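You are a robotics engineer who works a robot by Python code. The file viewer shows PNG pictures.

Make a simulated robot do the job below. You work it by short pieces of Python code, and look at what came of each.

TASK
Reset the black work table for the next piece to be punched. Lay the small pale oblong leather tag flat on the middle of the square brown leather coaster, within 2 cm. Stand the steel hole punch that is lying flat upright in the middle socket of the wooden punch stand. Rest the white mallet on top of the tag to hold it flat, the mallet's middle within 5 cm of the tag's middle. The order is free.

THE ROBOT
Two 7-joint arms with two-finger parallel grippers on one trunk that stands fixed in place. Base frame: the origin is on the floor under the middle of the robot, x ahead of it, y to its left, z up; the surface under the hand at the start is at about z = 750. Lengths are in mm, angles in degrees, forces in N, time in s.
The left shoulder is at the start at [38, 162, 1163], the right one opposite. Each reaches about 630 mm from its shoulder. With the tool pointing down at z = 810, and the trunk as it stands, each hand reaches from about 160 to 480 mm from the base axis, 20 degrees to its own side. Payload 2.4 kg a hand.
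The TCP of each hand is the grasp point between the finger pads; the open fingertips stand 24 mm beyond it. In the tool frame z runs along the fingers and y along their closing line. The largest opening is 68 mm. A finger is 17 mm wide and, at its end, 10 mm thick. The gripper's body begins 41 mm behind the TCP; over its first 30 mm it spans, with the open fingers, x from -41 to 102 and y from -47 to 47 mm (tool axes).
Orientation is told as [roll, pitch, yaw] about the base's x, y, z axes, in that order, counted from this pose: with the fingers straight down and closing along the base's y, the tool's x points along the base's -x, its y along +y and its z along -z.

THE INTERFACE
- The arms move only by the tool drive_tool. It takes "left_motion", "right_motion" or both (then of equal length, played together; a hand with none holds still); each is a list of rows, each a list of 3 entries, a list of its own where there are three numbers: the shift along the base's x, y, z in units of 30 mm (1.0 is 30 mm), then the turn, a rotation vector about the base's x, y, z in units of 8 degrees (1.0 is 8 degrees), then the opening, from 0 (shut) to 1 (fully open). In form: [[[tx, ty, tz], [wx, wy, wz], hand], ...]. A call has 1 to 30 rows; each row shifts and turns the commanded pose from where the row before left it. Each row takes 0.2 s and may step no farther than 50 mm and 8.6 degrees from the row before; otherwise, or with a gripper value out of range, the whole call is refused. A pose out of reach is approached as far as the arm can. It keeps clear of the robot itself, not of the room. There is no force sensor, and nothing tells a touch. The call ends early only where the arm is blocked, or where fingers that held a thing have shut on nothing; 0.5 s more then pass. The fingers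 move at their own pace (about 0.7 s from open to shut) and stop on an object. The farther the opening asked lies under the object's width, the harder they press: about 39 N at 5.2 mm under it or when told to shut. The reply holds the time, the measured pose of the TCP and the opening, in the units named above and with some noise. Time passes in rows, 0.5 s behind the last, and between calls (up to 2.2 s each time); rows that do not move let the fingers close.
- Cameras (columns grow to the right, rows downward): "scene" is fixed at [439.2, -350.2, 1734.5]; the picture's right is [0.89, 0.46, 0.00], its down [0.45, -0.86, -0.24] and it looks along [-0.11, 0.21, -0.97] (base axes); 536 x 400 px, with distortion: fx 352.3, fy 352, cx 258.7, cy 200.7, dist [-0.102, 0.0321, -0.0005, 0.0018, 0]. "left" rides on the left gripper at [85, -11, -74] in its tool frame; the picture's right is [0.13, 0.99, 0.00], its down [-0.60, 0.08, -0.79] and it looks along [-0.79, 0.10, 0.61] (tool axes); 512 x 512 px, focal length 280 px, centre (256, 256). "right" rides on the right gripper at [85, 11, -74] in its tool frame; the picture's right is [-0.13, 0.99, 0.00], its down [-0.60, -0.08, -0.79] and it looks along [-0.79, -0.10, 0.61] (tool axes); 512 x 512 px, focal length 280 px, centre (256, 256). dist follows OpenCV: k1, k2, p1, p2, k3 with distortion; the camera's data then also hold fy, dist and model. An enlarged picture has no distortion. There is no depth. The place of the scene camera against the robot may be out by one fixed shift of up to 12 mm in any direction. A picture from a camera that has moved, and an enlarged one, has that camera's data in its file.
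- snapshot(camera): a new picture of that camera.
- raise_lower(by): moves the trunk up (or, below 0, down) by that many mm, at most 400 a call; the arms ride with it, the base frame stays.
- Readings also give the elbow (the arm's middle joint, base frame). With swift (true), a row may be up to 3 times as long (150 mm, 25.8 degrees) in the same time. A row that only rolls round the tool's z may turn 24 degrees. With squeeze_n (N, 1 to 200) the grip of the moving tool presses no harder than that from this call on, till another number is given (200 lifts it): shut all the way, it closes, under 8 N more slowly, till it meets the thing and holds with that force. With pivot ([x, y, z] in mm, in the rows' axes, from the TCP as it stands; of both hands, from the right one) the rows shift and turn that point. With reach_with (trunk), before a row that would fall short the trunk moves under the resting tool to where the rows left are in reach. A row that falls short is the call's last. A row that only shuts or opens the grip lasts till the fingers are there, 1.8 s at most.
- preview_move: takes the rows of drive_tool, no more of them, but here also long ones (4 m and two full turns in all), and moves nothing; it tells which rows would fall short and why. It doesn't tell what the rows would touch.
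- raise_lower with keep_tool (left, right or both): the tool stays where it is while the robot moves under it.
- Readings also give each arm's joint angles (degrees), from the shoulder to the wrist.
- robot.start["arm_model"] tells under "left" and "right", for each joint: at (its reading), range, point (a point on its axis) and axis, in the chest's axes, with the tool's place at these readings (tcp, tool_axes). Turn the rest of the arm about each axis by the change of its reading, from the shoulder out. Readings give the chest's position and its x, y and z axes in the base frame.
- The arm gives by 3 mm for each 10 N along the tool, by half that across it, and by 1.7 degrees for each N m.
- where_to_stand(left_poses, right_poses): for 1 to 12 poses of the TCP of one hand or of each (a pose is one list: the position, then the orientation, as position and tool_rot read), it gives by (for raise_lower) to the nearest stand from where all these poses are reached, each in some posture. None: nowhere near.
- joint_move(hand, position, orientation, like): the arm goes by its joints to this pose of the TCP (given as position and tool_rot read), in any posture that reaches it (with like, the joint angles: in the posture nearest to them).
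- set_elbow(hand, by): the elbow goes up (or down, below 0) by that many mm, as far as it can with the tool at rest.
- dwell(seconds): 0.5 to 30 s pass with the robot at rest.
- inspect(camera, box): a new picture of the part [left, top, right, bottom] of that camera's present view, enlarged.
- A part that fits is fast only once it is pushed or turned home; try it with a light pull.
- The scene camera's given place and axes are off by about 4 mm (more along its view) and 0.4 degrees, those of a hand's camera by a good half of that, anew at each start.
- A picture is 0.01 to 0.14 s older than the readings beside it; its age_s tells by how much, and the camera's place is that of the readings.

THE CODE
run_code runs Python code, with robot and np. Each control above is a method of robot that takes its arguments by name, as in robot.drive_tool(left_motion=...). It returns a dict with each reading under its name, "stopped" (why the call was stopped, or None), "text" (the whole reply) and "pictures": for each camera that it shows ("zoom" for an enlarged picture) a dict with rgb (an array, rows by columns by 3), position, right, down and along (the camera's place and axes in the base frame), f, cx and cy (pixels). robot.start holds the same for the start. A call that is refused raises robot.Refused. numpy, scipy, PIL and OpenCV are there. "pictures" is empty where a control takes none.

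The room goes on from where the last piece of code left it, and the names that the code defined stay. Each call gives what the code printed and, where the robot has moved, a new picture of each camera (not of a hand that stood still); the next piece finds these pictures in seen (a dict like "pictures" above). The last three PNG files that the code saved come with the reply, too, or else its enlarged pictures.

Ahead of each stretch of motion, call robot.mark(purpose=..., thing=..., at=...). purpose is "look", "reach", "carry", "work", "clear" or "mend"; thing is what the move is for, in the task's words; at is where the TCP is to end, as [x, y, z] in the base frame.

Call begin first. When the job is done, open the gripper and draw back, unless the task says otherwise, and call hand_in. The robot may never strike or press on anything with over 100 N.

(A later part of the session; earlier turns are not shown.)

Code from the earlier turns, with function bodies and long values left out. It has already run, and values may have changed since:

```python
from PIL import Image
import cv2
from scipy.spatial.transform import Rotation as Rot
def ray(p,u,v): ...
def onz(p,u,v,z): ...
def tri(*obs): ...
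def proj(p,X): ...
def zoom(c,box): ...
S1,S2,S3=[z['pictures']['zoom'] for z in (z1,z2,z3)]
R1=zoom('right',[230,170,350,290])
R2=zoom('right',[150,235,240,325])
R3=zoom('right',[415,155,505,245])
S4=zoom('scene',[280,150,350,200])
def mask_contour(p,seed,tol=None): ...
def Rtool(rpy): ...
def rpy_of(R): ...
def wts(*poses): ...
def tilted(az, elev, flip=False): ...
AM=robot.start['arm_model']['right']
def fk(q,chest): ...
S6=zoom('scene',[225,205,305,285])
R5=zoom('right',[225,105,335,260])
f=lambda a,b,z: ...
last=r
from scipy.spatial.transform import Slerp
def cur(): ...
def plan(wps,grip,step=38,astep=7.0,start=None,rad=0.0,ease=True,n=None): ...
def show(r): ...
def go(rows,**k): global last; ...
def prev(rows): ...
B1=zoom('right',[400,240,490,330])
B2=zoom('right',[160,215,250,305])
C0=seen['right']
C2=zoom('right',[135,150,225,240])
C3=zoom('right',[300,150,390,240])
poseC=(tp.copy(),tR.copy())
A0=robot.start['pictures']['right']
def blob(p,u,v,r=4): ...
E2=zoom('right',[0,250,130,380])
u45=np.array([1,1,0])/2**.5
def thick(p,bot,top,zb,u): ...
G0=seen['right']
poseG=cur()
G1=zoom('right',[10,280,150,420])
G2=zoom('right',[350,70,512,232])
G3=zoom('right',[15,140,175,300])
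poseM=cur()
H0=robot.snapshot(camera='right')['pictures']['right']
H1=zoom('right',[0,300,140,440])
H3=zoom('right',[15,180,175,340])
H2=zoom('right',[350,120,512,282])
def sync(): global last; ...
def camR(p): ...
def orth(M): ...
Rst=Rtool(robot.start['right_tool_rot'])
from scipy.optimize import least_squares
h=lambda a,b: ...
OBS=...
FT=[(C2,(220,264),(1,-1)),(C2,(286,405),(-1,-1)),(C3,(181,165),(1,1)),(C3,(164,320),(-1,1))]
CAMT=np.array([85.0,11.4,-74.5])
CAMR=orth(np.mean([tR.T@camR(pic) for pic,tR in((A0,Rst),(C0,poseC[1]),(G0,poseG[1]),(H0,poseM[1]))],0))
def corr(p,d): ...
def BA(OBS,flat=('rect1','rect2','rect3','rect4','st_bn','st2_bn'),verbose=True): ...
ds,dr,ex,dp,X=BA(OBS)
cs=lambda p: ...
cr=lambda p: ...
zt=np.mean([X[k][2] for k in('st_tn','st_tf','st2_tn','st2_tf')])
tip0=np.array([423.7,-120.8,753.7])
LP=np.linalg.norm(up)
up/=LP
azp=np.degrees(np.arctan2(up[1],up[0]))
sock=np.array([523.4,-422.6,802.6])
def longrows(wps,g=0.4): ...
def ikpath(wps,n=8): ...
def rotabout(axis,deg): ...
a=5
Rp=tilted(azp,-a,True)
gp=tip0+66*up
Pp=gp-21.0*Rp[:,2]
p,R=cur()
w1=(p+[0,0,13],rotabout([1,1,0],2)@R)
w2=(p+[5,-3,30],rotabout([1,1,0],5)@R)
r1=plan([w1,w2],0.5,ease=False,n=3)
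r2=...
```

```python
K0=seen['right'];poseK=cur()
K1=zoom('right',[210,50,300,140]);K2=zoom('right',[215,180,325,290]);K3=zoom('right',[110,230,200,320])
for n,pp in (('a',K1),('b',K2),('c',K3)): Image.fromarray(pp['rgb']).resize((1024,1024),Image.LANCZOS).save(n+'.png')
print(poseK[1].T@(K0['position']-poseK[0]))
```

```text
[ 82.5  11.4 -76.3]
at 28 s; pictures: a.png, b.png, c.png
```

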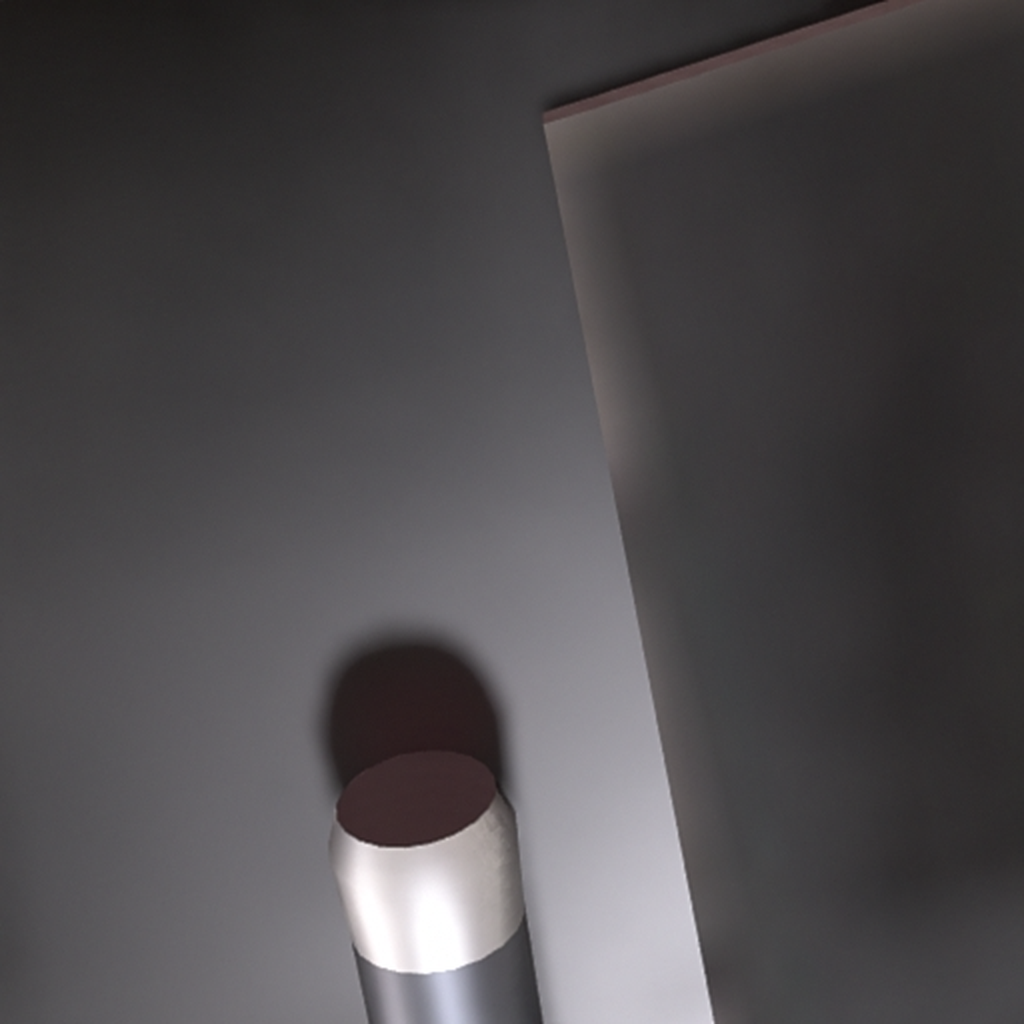

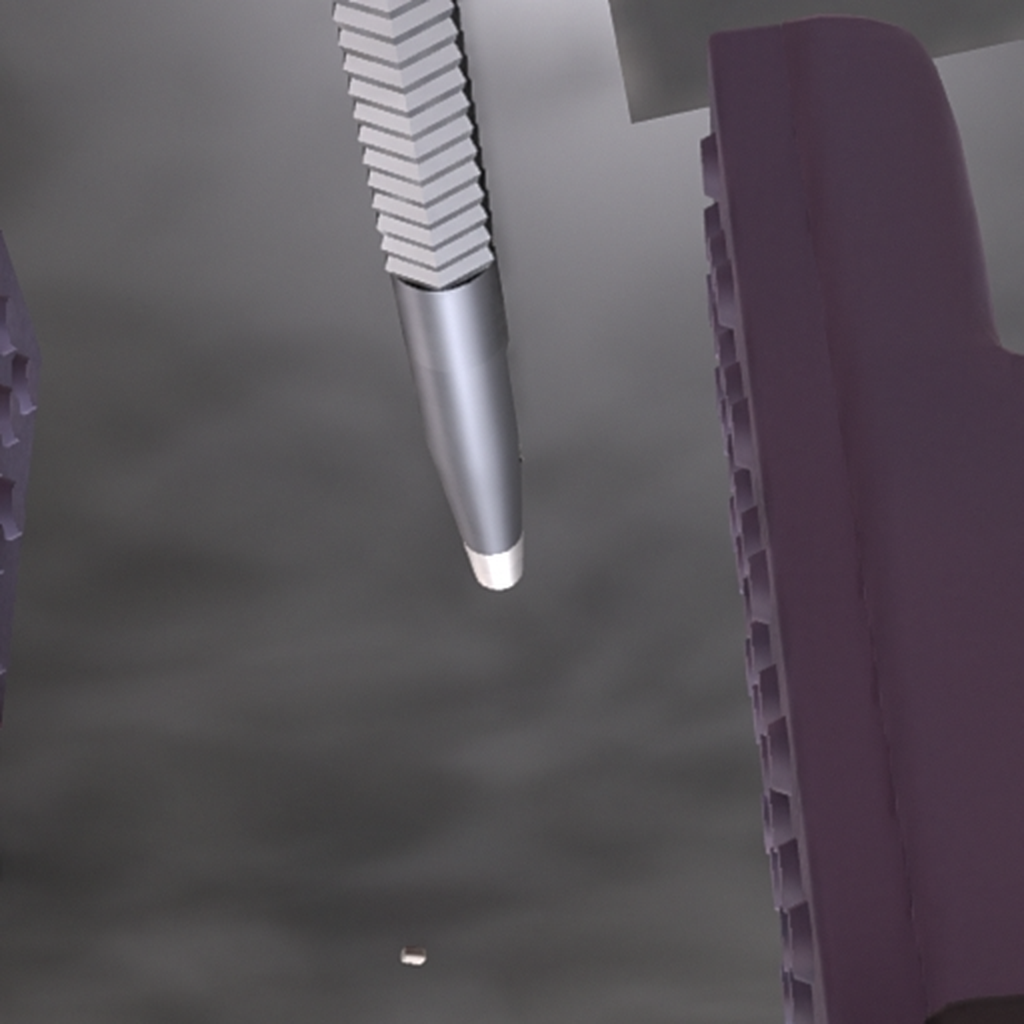

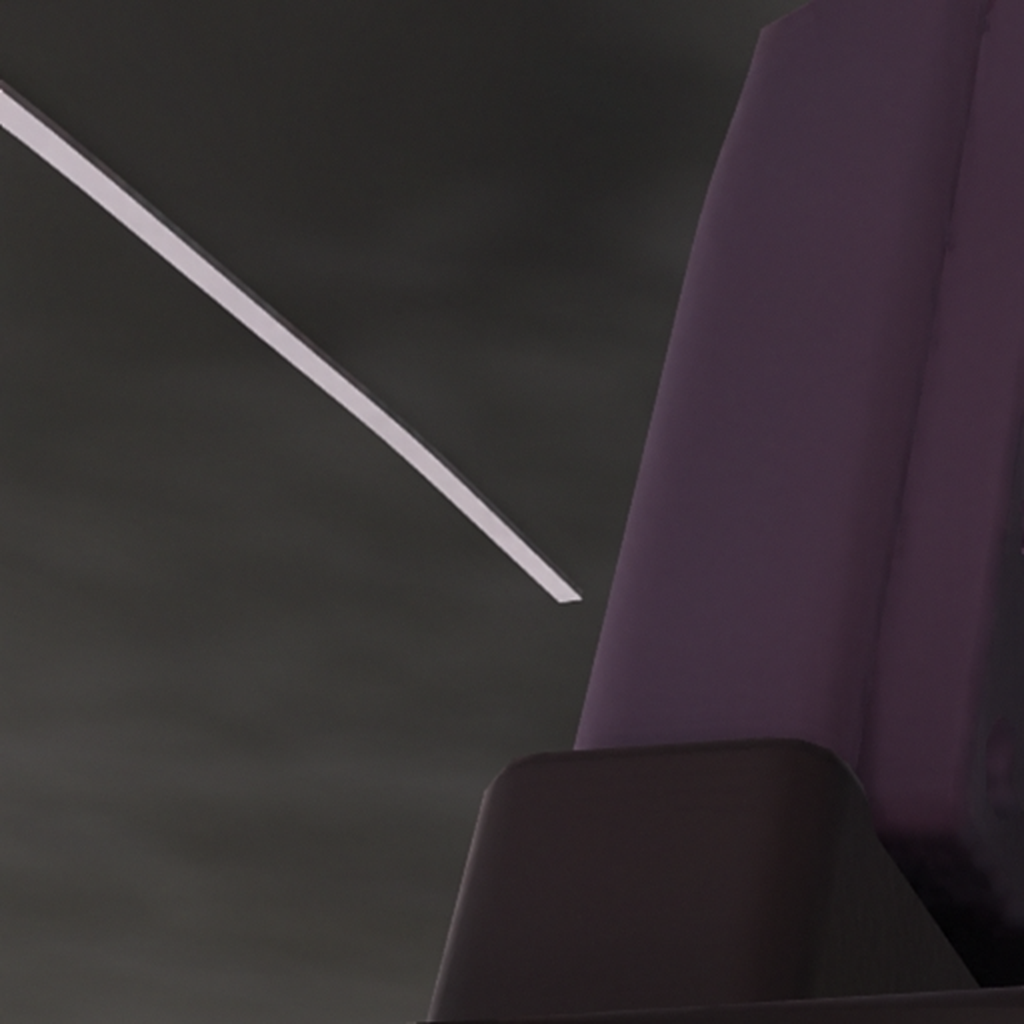

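```python
OBS['rect2'].append(('r',K1,*h(544,122)));OBS['rect1'].append(('r',K2,*h(632,123)));OBS['speck2'].append(('r',K2,*h(413,955)));OBS['thread'].append(('r',K3,*h(571,601)))
OBS['butt']=[('r',K1,*h(417,799)),('s',S6,*h(890.5,398))]
ds,dr,ex,dp,X=BA(OBS)
def toolpose(pic,use_dp=False):
    q=corr(pic,dp[tuple(pic['position'])]) if use_dp else pic
    R=orth(camR(q))@CAMR.T;return q['position']-R@CAMT,R
for ud in (False,True):
    tp,tR=toolpose(K0,ud);print('tool',tp,rpy_of(tR))
za=ex[0]-0.2+3.6
bt=onz(cr(K1),*h(417,799),za);tp_=onz(cr(K2),*h(499,569),za);print(bt,tp_,np.linalg.norm(bt-tp_),np.degrees(np.arctan2(*(bt-tp_)[1::-1])))
print('dia',np.linalg.norm(onz(cr(K1),*h(356,952),za)-onz(cr(K1),*h(525,925),za)),np.linalg.norm(onz(cr(K2),*h(356,120),za)-onz(cr(K2),*h(476,104),za)),np.linalg.norm(onz(cr(K2),*h(475,574),za)-onz(cr(K2),*h(523,567),za)))
```

```text
rms 0.5677247761978143 max 3.496203119600483
ds [-3.16, -1.84, 1.5, 0.34, -0.06, 0.05] 
dr [0.81, -0.96, 0.14, 0.01, 0.09, 0.12] [0.46, 0.53, 0.73, 0.11, 0.13, 0.1] 
ex [751.3   7.9  23.6] [0.8 0.3 0.5]
[[-0.46, 0.2, -0.14, 0.02, -0.01, 0.03], [0.48, -0.21, -0.06, -0.03, 0.08, -0.0], [-0.33, 0.26, -0.27, -0.04, -0.03, -0.08], [0.17, -0.34, 0.1, 0.25, 0.2, 0.11], [2.1, -0.41, -1.07, -0.02, -0.05, -0.04], [-0.5, -0.01, -0.11, 0.0, -0.05, -0.01], [0.09, -0.78, -0.28, 0.04, -0.01, -0.01]]
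rect1 [ 441.3 -161.8  751.3] [0.6 0.5 0.9]
rect2 [ 492.1 -210.7  751.5] [0.6 0.5 0.9]
rect3 [ 318.  -307.5  751.1] [0.6 0.5 0.9]
rect4 [ 366.7 -357.3  751.3] [0.7 0.6 0.8]
thread [465.4 -12.5 751.8] [0.7 0.6 1. ]
speck1 [ 616.3 -360.8  751.4] [1.1 0.9 1.2]
speck2 [388.5 -60.3 751.6] [0.7 0.5 1. ]
speck3 [ 421.8 -369.7  751.4] [0.8 0.7 0.9]
bl_far [ 587.8 -326.5  752. ] [1.  0.8 1.1]
bl_near [ 425.6 -322.5  751.6] [0.7 0.6 0.9]
arc1 [ 396.9 -335.4  751.6] [0.7 0.6 0.9]
arc2 [ 391.1 -356.2  751.8] [0.7 0.6 0.9]
st_tn [ 548.2 -362.6  803.1] [1.  0.8 1. ]
st_tf [ 581.6 -396.8  804.5] [1.1 0.9 1.1]
st_bn [ 547.1 -362.1  751.2] [1.1 0.8 0.9]
st2_tn [ 463.1 -446.6  803.5] [0.9 0.9 0.9]
st2_tf [ 497.5 -481.4  803.9] [1. 1. 1.]
st2_bn [ 462.9 -445.8  751.3] [0.9 1.  0.9]
nb_top [ 494.3 -449.7  853.7] [1.  0.9 1. ]
butt [ 483.8 -189.6  753.7] [0.7 0.8 1.5]
tool [ 470.3 -172.8  804.3] [  0.2  -5.3 131.2]
tool [ 470.6 -173.4  803.7] [  0.1  -5.2 131.2]
[ 484.1 -190.1  754.7] [ 422.9 -122.   754.7] 91.54188830957655 -48.05753529742151
dia 6.80699223231799 7.336461430980058 3.7109215160803397
at 28 s; pictures: none, as the robot has not moved
```

```python
azp=-48.3;Rp=tilted(azp,-a,True);Pp=np.array([468.1,-172.3,775.4])
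st=(np.array([470.5,-173.2,804.0]),toolpose(K0)[1])
go(plan([(Pp,Rp)],0.33,start=st,step=10))
```

```text
stopped None | pos [468.2, -172.1, 774.4] rot [0.1, -4.7, 131.7] w 22.8 
 q [75.8, 28.8, -70.0, 57.0, 73.4, -87.7, -106.5] elbow [264.4, -256.4, 963.8] chest [40.8, 0.7, 1045.2] left [390.9, 256.3, 888.5]
["right joints allow a turn about the tool's z of: [290.0, -60.0]"]
at 29 s; pictures: scene, right
```

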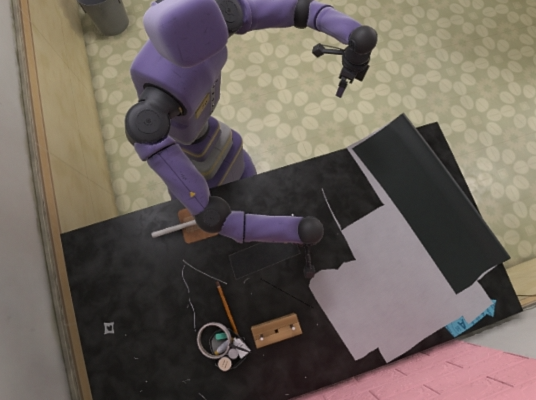

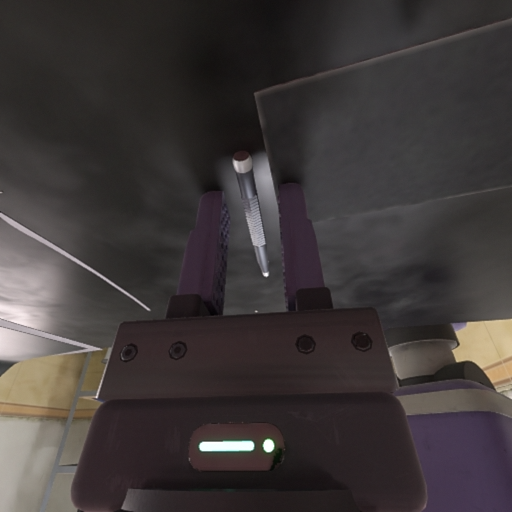

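```python
M0=seen['right'];print(toolpose(M0)[0],rpy_of(toolpose(M0)[1]))
M1=zoom('right',[195,135,305,245]);M2=zoom('right',[210,215,320,325])
go([[[0,0,0],[0,0,0],0.0]],squeeze_n=30)
N1=zoom('right',[195,135,305,245]);N2=zoom('right',[210,215,320,325])
def pair(a_,b_,n,s=1):
    im=Image.fromarray(np.hstack([a_['rgb'],b_['rgb']]));im.resize((int(im.width*s),int(im.height*s)),Image.LANCZOS).save(n)
pair(M1,N1,'a.png');pair(M2,N2,'b.png');print(toolpose(N1)[0],rpy_of(toolpose(N1)[1]))
```

```text
[ 467.2 -172.3  777.1] [  0.1  -4.8 131.7]
stopped None | pos [468.3, -172.1, 774.4] rot [0.2, -4.9, 131.9] w 6.2 
 q [75.8, 28.7, -69.9, 56.7, 73.5, -87.7, -106.8] elbow [264.4, -256.4, 963.8] chest [40.8, 0.6, 1045.1] left [391.1, 256.2, 888.3]
["right joints allow a turn about the tool's z of: [290.0, -60.0]"]
[ 467.4 -171.7  777.8] [  0.1  -4.9 131.7]
at 30 s; pictures: scene, right, a.png, b.png
```

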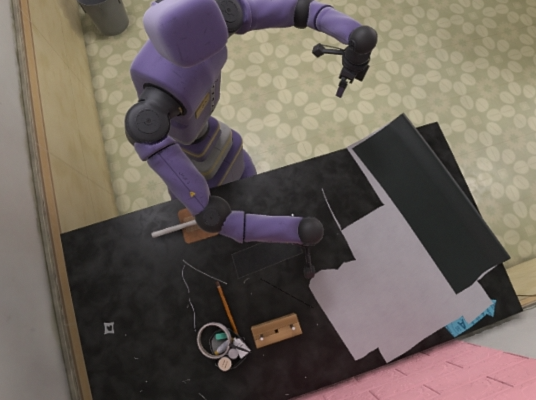

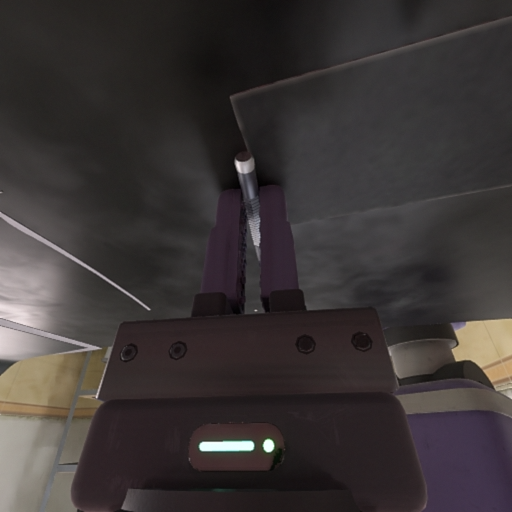

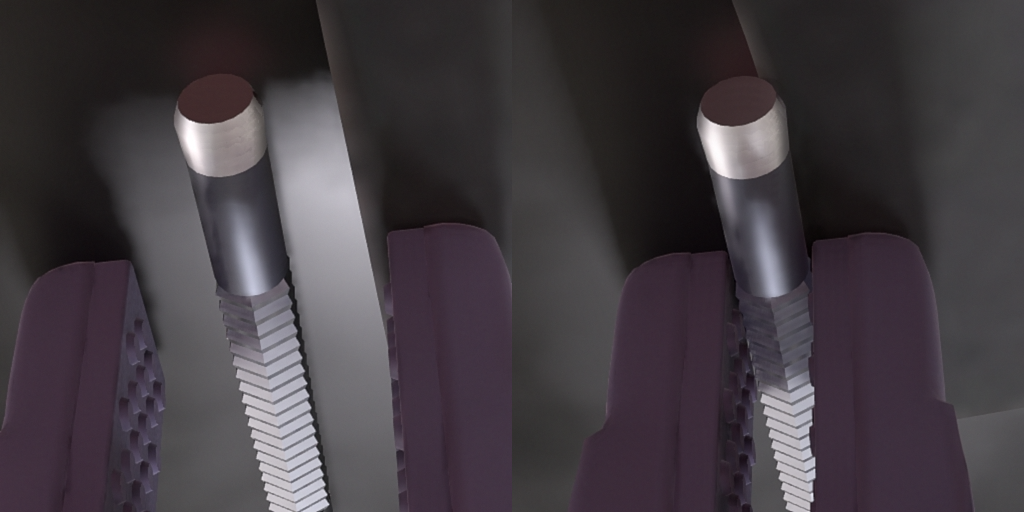

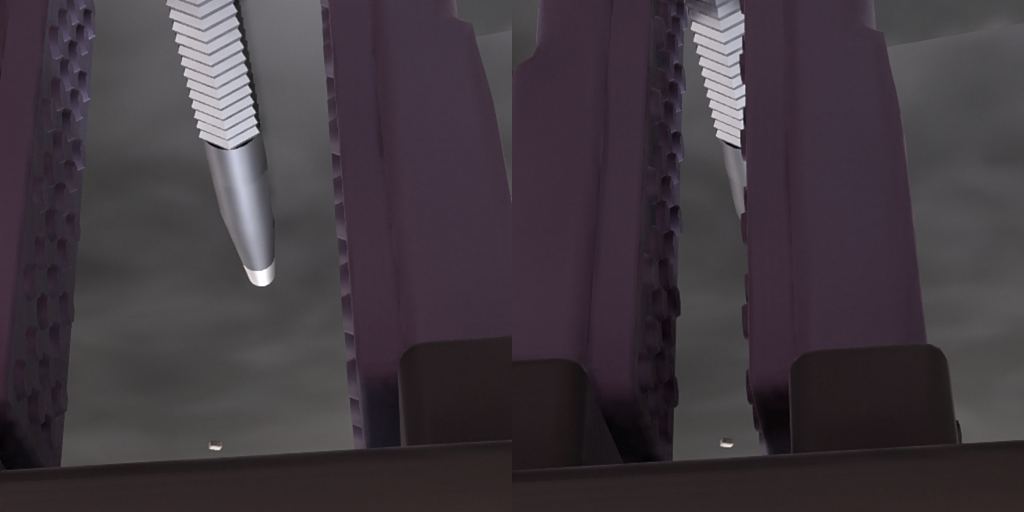

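```python
N3=zoom('right',[100,265,190,355])
OBS['speck2'].append(('r',M2,215.5,445.5));OBS['butt'].append(('r',M1,215.5,98));OBS['rect2'].append(('r',M0,254.2,93.7))
OBS['thread'].append(('r',M0,150,310))
OBS['tip']=[('r',K2,*h(499,569)),('r',M2,261.5,273.5),('s',S6,402,44)]
ds,dr,ex,dp,X=BA(OBS,verbose=False);print(ex,dr.round(2).tolist(),X['butt'],X['tip'],dp[tuple(M0['position'])].round(2).tolist())
tpM,tRM=toolpose(M0,True);print('tool',tpM,rpy_of(tRM))
za=ex[0]-0.3+3.6
bt=tRM.T@(onz(cr(M1),215.5,98,za)-tpM);tt=tRM.T@(onz(cr(M2),261.5,273.5,za)-tpM);print('in tool butt',bt,'tip',tt,np.linalg.norm(bt-tt))
def intool(p):
    q=dict(p);q['position']=CAMT;q['right'],q['down'],q['along']=CAMR.T;return corr(q,dr)
print('after: butt',onz(intool(N1),226.5,101,bt[2]))
for nm,pp,uv in(('before',M2,(206,141)),('after',N2,(209.5,142))):
    print(nm,'knurl end left edge',onz(intool(pp),*uv,bt[2]+(tt[2]-bt[2])*.55))
print('finger corners',onz(intool(N1),213,251,23.6),onz(intool(N1),302,241,23.6))
print('stand centre',np.mean([X[k] for k in('st_tn','st_tf','st2_tn','st2_tf')],0))
```

```text
[751.5   7.9  23.6] [0.89, -0.91, -0.1, 0.01, 0.09, 0.1] [ 483.3 -189.1  753.1] [ 421.7 -120.6  753.8] [0.07, -0.2, -0.34, 0.01, -0.02, -0.08]
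tool [ 467.4 -172.7  777.1] [  0.   -4.7 131.7]
in tool butt [26.  -0.7 20.2] tip [-65.4  -0.4  27.8] 91.69464719982403
after: butt [25.6  0.1 20.2]
before knurl end left edge [-31.7  -3.6  24.3]
after knurl end left edge [-31.9  -3.2  24.3]
finger corners [ 8.  -4.2 23.6] [ 8.1  4.2 23.6]
stand centre [ 522.4 -421.6  804. ]
at 30 s; pictures: 167_zoom.png
```

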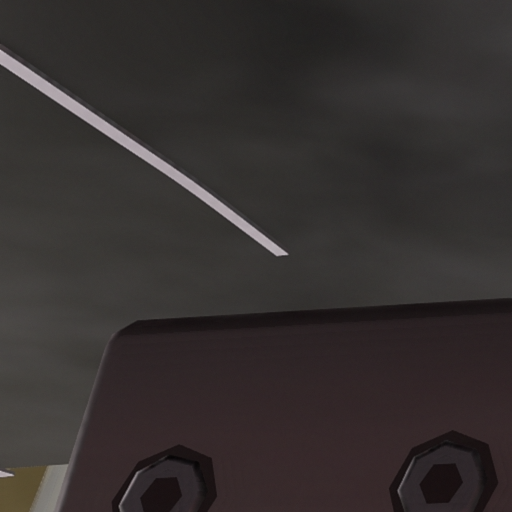

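```python
TIP=np.array([-66.2,-0.2,28.3]);BUTT=np.array([25.3,0,20.8])
sock=np.array([522.4,-421.6,804.0])
Ri=tilted(-45,85.3,True);Pi=sock+[0,0,12]-Ri@TIP;print(Pi)
v45=np.array([1,-1,0])/2**.5
st=(Pp,Rp)
wp=[(Pp+[0,0,22],Rp),(Pp+[2,-15,55],tilted(-48,2,True)),([478,-280,880],tilted(-46,52,True)),(Pi-42*v45+[0,0,12],Ri),(Pi,Ri)]
rows=plan(wp,0.0,start=st,step=22,astep=6);prev(rows)
robot.mark(purpose='carry',thing='steel hole punch',at=(Pi-[0,0,54]).tolist())
go(rows)
```

```text
[ 506.2 -405.6  884.3]
20 rows: every row is in reach
stopped None | pos [506.1, -406.6, 883.2] rot [2.9, 85.2, 137.9] w 6.2 
 q [76.6, 58.8, -92.5, 82.6, -11.9, -70.5, -68.2] elbow [187.1, -353.9, 987.2] chest [40.9, -0.2, 1045.2] left [390.6, 254.9, 889.4]
["right joints allow a turn about the tool's z of: [360.0, -130.0]"]
at 35 s; pictures: scene, right
```

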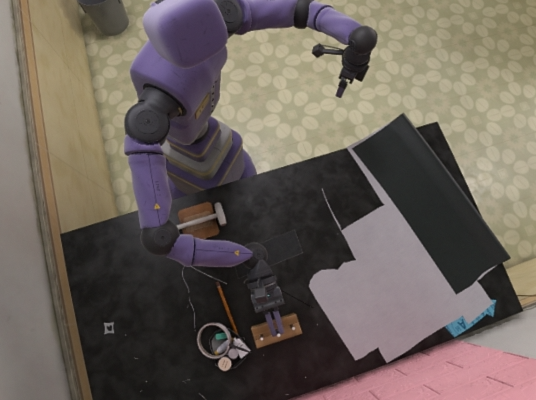

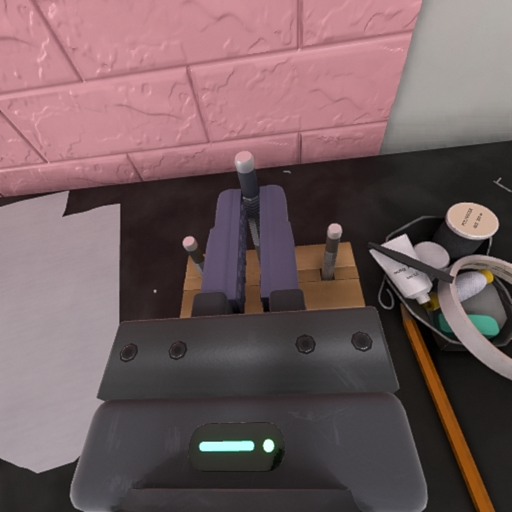

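```python
P0=seen['right'];print(toolpose(P0)[0],rpy_of(toolpose(P0)[1]))
P1=zoom('right',[195,135,305,245]);P2=zoom('right',[210,215,320,325])
P3=zoom('right',[280,220,372,312]);P4=zoom('right',[145,225,245,325])
S8=zoom('scene',[245,302,311,352])
im=np.vstack([np.hstack([N1['rgb'],P1['rgb']]),np.hstack([N2['rgb'],P2['rgb']])]);Image.fromarray(im).save('a.png')
pair(P4,P3,'b.png',2)
Image.fromarray(S8['rgb']).resize((1072,792),Image.LANCZOS).save('c.png')
```

```text
[ 506.6 -405.4  883.1] [  3.5  85.2 138.5]
at 35 s; pictures: a.png, c.png
```

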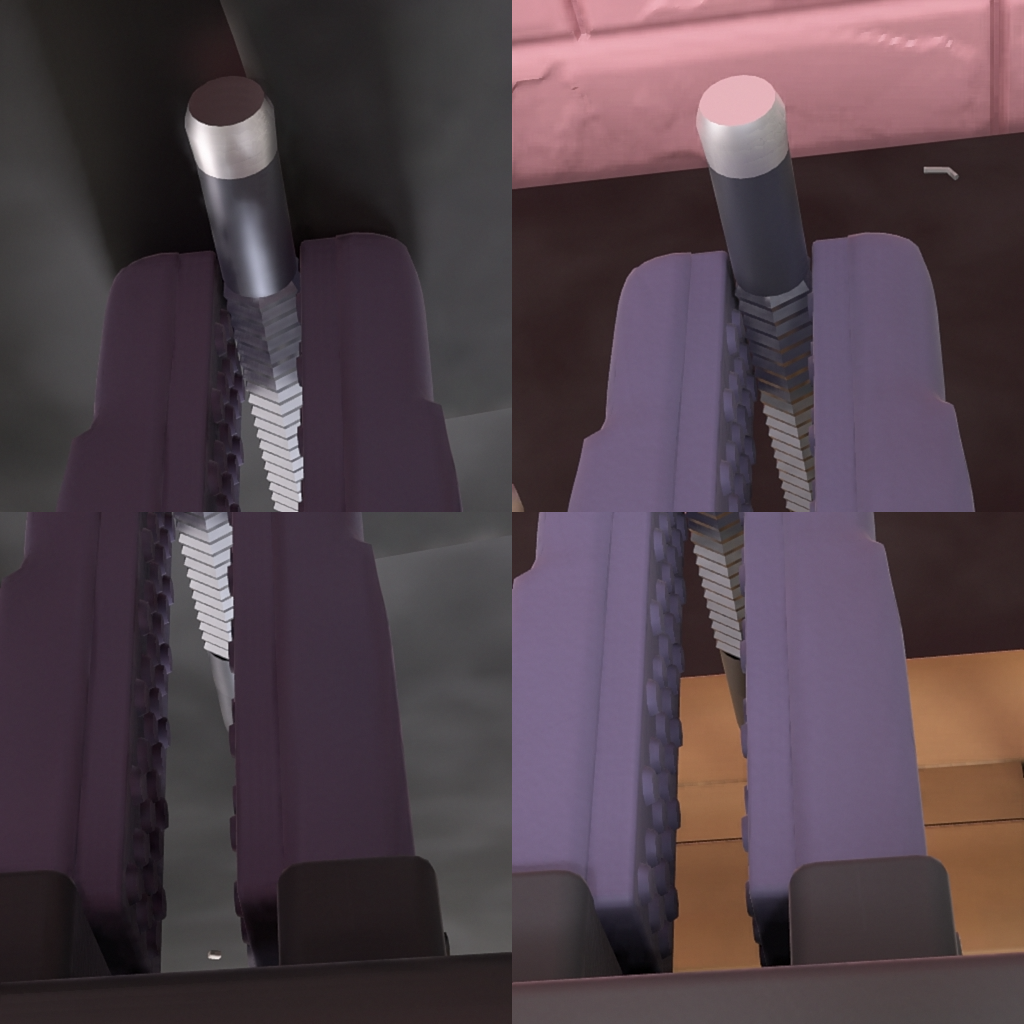

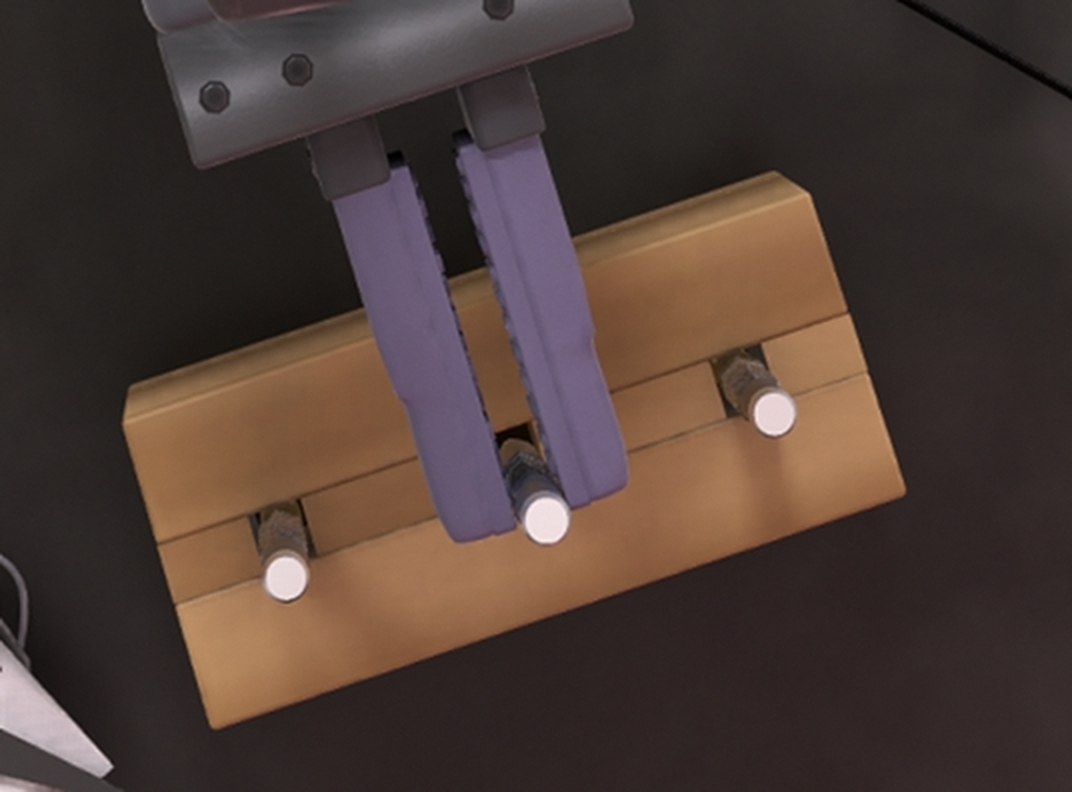

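```python
Image.fromarray(P3['rgb']).resize((1024,1024),Image.LANCZOS).save('a.png');Image.fromarray(P4['rgb']).resize((1024,1024),Image.LANCZOS).save('b.png')
tp,tR=toolpose(P0);print('tip',tp+tR@TIP,'butt',tp+tR@BUTT)
zb=(tp+tR@BUTT)[2]
print('butt by scene',onz(cs(S8),*h(546,520),zb))
cc=np.mean([onz(cs(S8),*h(*uv),804) for uv in((123,426),(808,194),(906,490),(215,728))],0);print('stand centre by scene',cc)
print('socket by scene',np.mean([onz(cs(S2),u,v,804) for u,v in [(265,223),(283,217),(289,236),(270,242)]],0))
print('seams',[(onz(cr(P2),u,v,804)-sock)@v45 for u,v in((200,271),(200,328),(460,253),(460,311))])
Image.fromarray(S8['rgb'][195:285,220:310]).resize((900,900),Image.LANCZOS).save('c.png')
```

```text
tip [ 522.5 -421.5  814.8] butt [ 522.8 -421.4  906.6]
butt by scene [ 520.7 -419.1  906.6]
stand centre by scene [ 522.4 -421.6  804. ]
socket by scene [ 522.4 -421.4  804. ]
seams [np.float64(7.236372286856588), np.float64(-2.3332588840276323), np.float64(7.076154011411122), np.float64(-2.467904677338286)]
at 35 s; pictures: a.png, b.png, c.png
```

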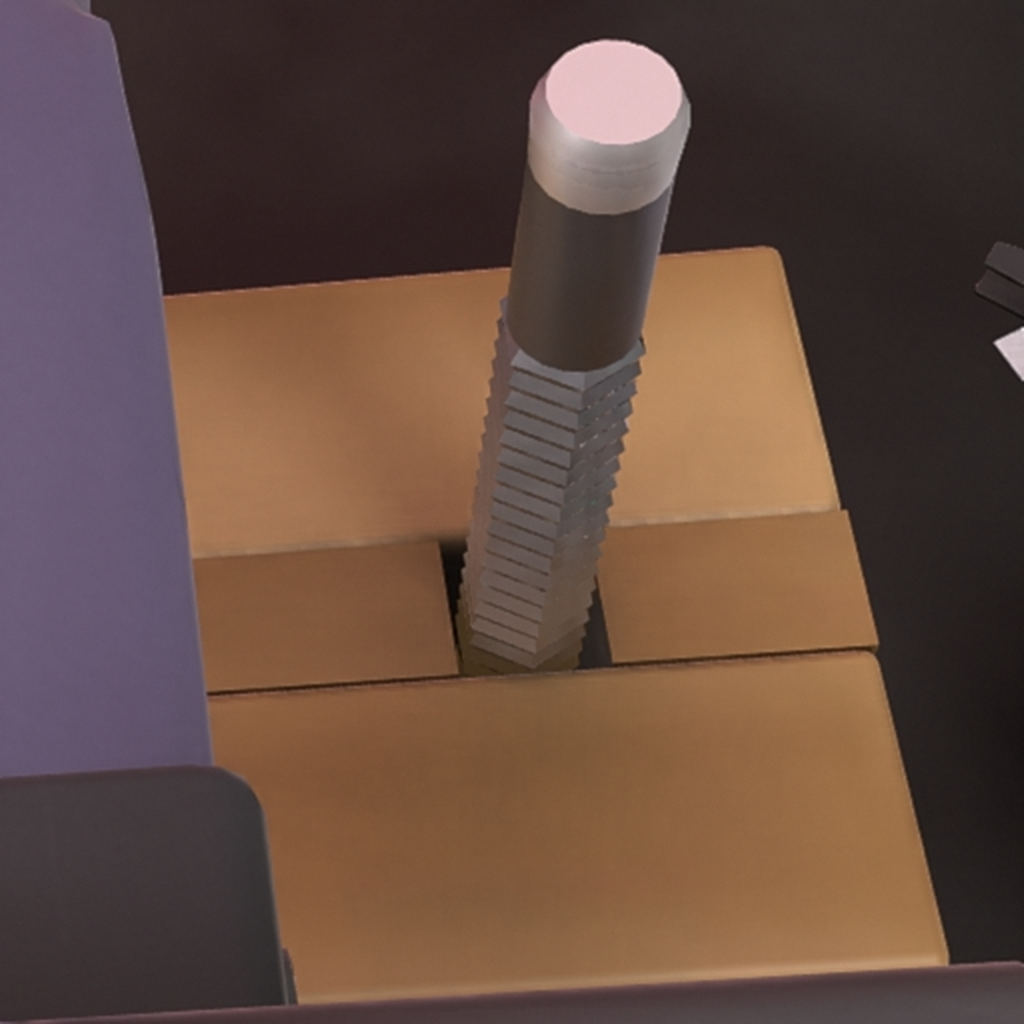

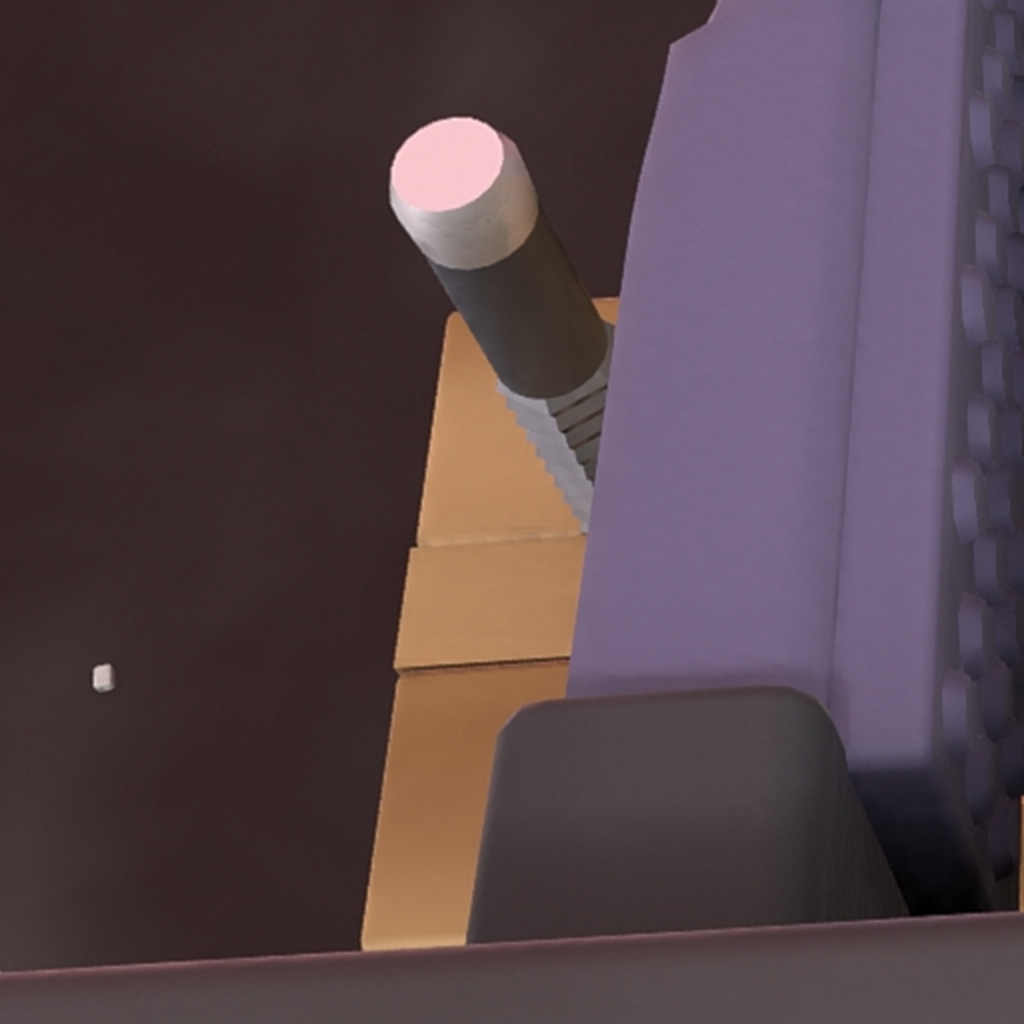

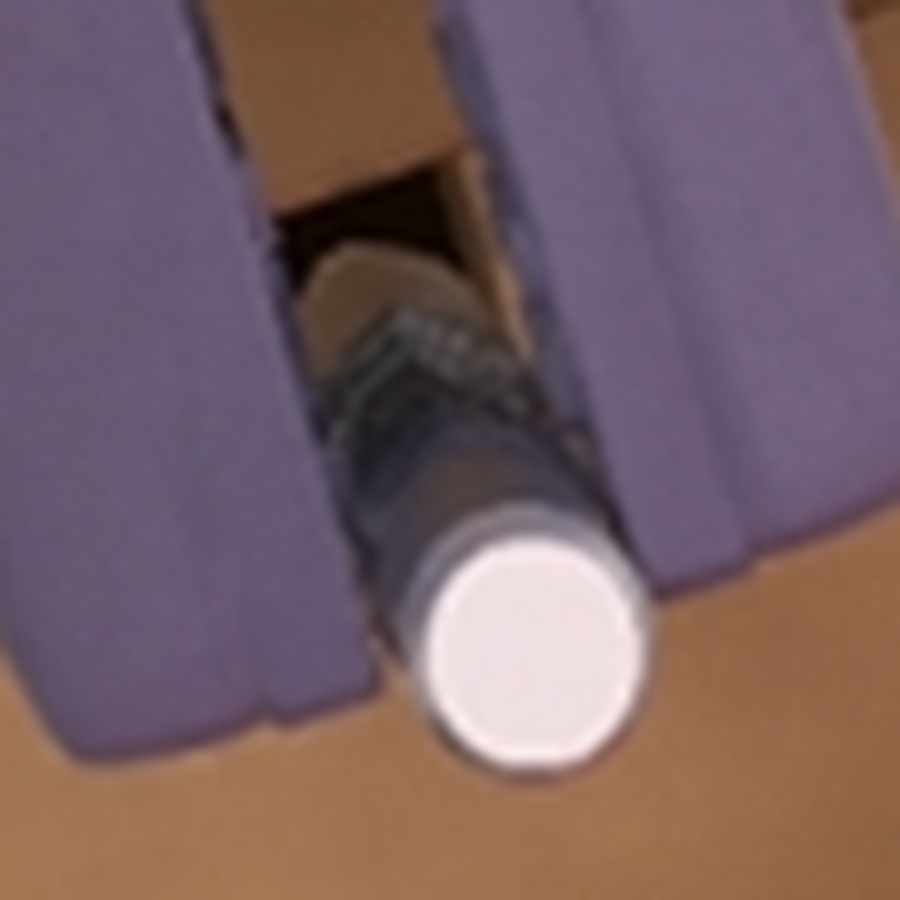

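```python
Sc=np.array([onz(cs(S8),*h(*uv),804) for uv in((176,604),(158,545),(867,372),(849,313))]);print(Sc.mean(0),np.linalg.norm(Sc[0]-Sc[2]),np.linalg.norm(Sc[1]-Sc[3]),np.linalg.norm(Sc[0]-Sc[1]))
for z in (802,804,806):
    Q=np.array([onz(cr(pp),*h(*uv),z) for pp,uv in((P3,(847,510)),(P3,(879,647)),(P4,(410,548)),(P4,(394,668)))])
    d=Q.mean(0)-(tp+tR@TIP)
    print(z,Q.mean(0),np.linalg.norm(Q[0]-Q[2]).round(1),np.linalg.norm(Q[1]-Q[3]).round(1),np.linalg.norm(Q[0]-Q[1]).round(1),'off along',(d@v45).round(1),'lat',(d@u45).round(1))
print('socket w',np.linalg.norm(onz(cr(P3),*h(461,675),804)-onz(cr(P3),*h(612,664),804)))
for uv,z in(((220+35.5,195+24.2),834),):
    e=onz(cs(S8),*uv,z)+3.4*v45;d=Sc.mean(0)-e;print('shoulder of taper',e,d@v45,d@u45)
d=Sc.mean(0)-onz(cs(S8),220+53.5,195+65.2,906);print('butt',d@v45,d@u45)
```

```text
[ 522.4 -421.6  804. ] 119.30561779221172 119.61259252096323 9.510812287300102
802 [ 524.8 -424.   802. ] 121.1 121.0 9.5 off along 3.4 lat -0.2
804 [ 524.  -423.4  804. ] 119.7 119.6 9.4 off along 2.3 lat -0.3
806 [ 523.1 -422.7  806. ] 118.3 118.2 9.3 off along 1.3 lat -0.4
socket w 8.892426813973064
shoulder of taper [ 520.2 -419.3  834. ] 3.1591974318451803 -0.07627695328202201
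butt 2.760254857206098 -0.707720577450272
at 35 s; pictures: none, as the robot has not moved
```

```python
def row(d,g=0.0,w=(0,0,0)): return [(np.array(d,float)/30).tolist(),(np.array(w,float)/8).tolist(),g]
d=2.6*v45-0.3*u45
go([row(d*.7+[0,0,-4]),row(d*.3+[0,0,-4])])
```

```text
stopped None | pos [507.8, -406.8, 875.3] rot [3.3, 85.2, 138.1] w 6.2 
 q [75.6, 57.8, -92.6, 80.7, -12.7, -69.9, -66.9] elbow [192.7, -352.1, 982.7] chest [40.9, -0.2, 1045.2] left [390.5, 254.9, 889.4]
["right joints allow a turn about the tool's z of: [360.0, -130.0]"]
at 36 s; pictures: scene, right
```

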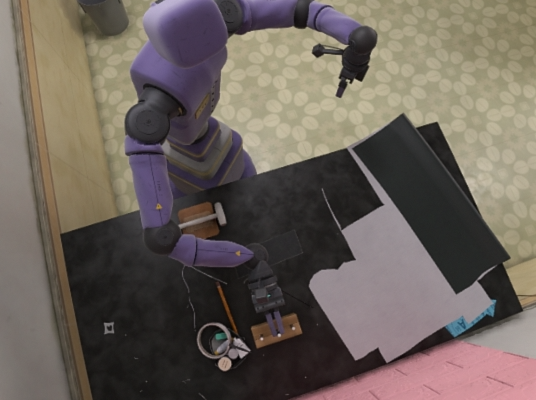

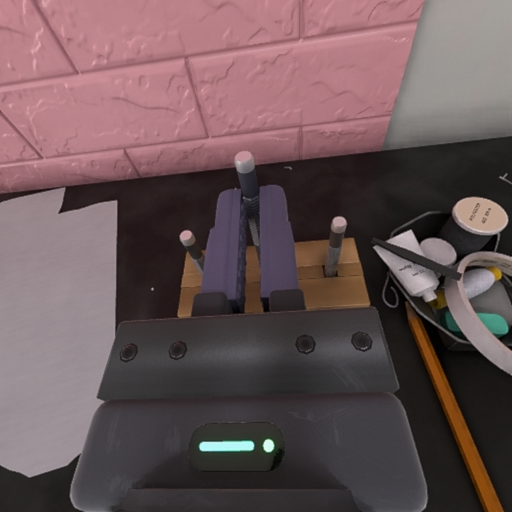

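```python
def check():
    global Q2,Q3,Q4,S9
    Q2=zoom('right',[195,135,305,245]);Q3=zoom('right',[285,215,377,307]);Q4=zoom('right',[145,220,245,320]);S9=zoom('scene',[245,302,311,352])
    tp,tR=toolpose(Q3);print('tool',tp,'tip',tp+tR@TIP,'butt',tp+tR@BUTT)
    g=S9['rgb'].min(2)>190;n,l,stt,cen=cv2.connectedComponentsWithStats(g.astype(np.uint8))
    i=1+np.argmin(np.linalg.norm(cen[1:]-[273,255],axis=1));c=cen[i]+.5
    d=Sc.mean(0)-onz(cs(S9),*c,(tp+tR@BUTT)[2]);print('butt px',c,'socket minus butt: along',(d@v45).round(1),'lat',(d@u45).round(1))
    Image.fromarray(np.hstack([Q4['rgb'],Q3['rgb']])).save('a.png');Image.fromarray(Q2['rgb']).save('b.png')
    Image.fromarray(S9['rgb']).resize((1072,792),Image.LANCZOS).save('c.png')
check()
```

```text
tool [ 506.7 -405.2  876.4] tip [ 522.7 -421.4  808.1] butt [ 522.9 -421.3  899.9]
butt px [277.2 261. ] socket minus butt: along 1.4 lat -1.8
at 36 s; pictures: a.png, b.png, c.png
```

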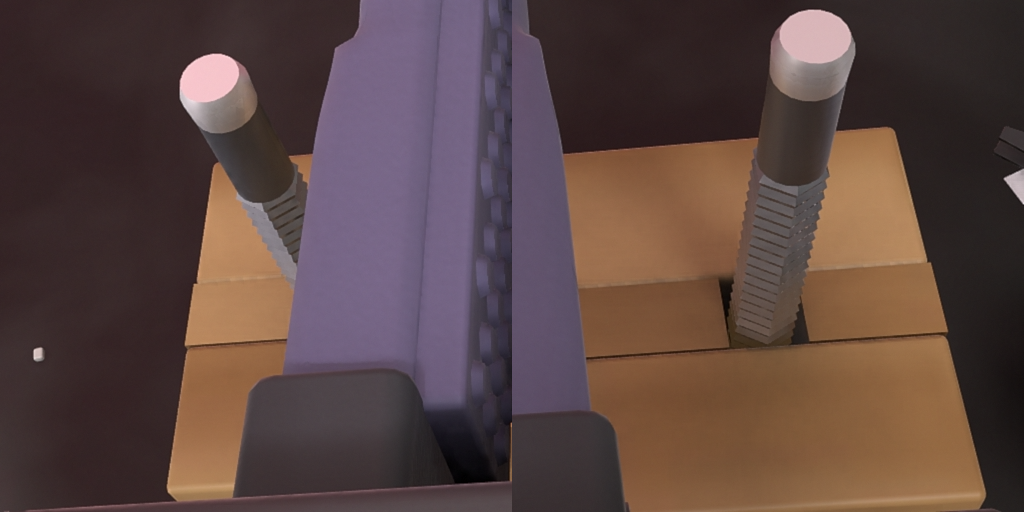

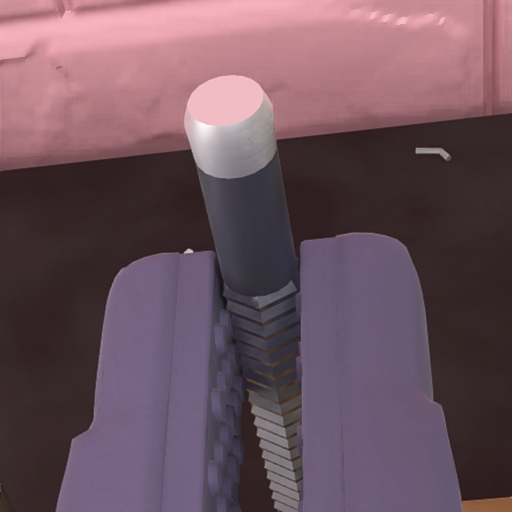

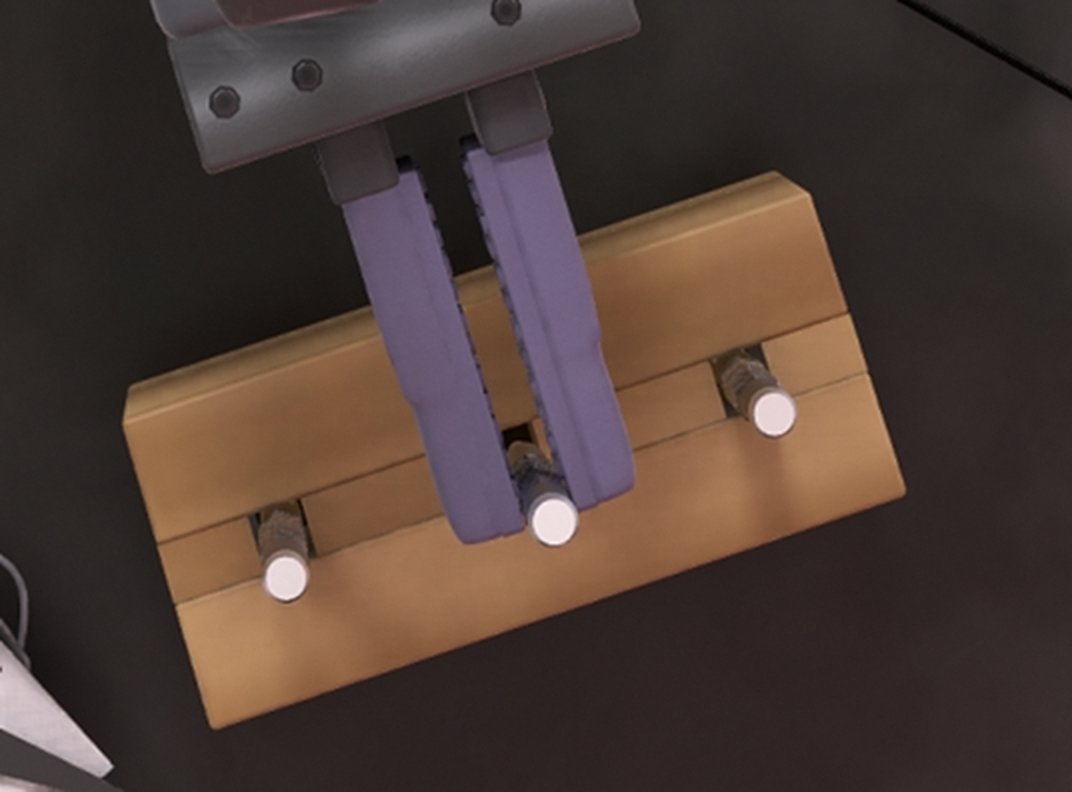

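```python
def handoff(obs):
    tp,tR=toolpose(obs[0][0]);t=tp+tR@TIP
    def QQ(z): return np.array([onz(corr(pp,dr),*uv,z) for pp,uv in obs])
    Lz=lambda z:(np.linalg.norm(QQ(z)[0]-QQ(z)[2])+np.linalg.norm(QQ(z)[1]-QQ(z)[3]))/2
    z=800+10*(Lz(800)-119.45)/(Lz(800)-Lz(810));d=QQ(z).mean(0)-t
    print('z',round(z,1),'socket minus tip: along',(d@v45).round(1),'lat',(d@u45).round(1),'dz',d[2].round(1))
handoff([(Q3,(419,262)),(Q3,(436,332)),(Q4,(193,284)),(Q4,(185,345))])
```

```text
z 804.9 socket minus tip: along 0.7 lat -1.4 dz -3.2
at 36 s; pictures: none, as the robot has not moved
```

```python
d=1.0*v45-1.4*u45
go([row(d+[0,0,-1.5]),row([0,0,-3]),row([0,0,-4]),row([0,0,-4])])
```

```text
stopped None | pos [508.7, -408.9, 863.5] rot [3.3, 85.2, 138.1] w 6.2 
 q [76.3, 56.6, -96.4, 78.0, -12.9, -69.1, -63.4] elbow [197.9, -349.9, 980.5] chest [42.0, -2.0, 1045.0] left [390.5, 254.9, 889.4]
["right joints allow a turn about the tool's z of: [360.0, -130.0]"]
at 37 s; pictures: scene, right
```

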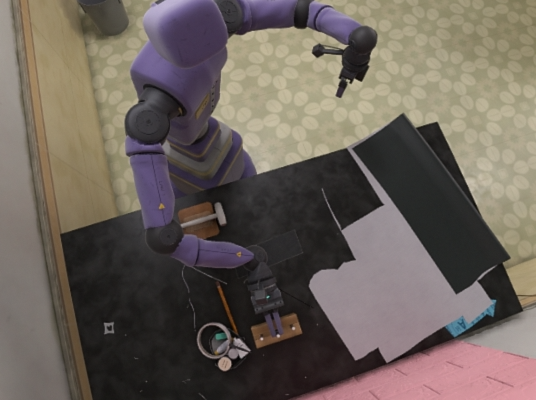

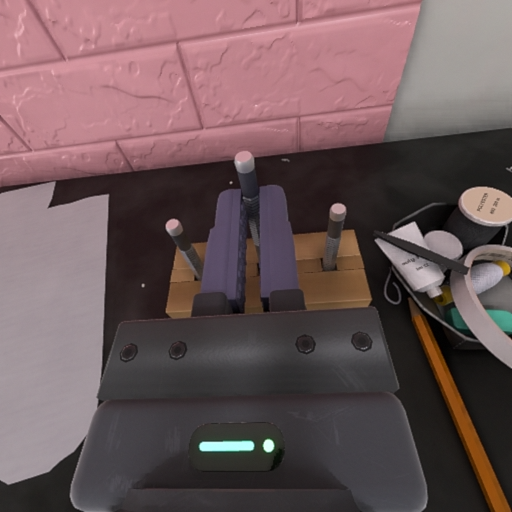

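```python
check()
```

```text
tool [ 507.7 -408.5  863.7] tip [ 523.7 -424.7  795.4] butt [ 523.9 -424.6  887.2]
butt px [269.8 266.1] socket minus butt: along -1.0 lat 0.6
at 37 s; pictures: a.png, b.png, c.png
```

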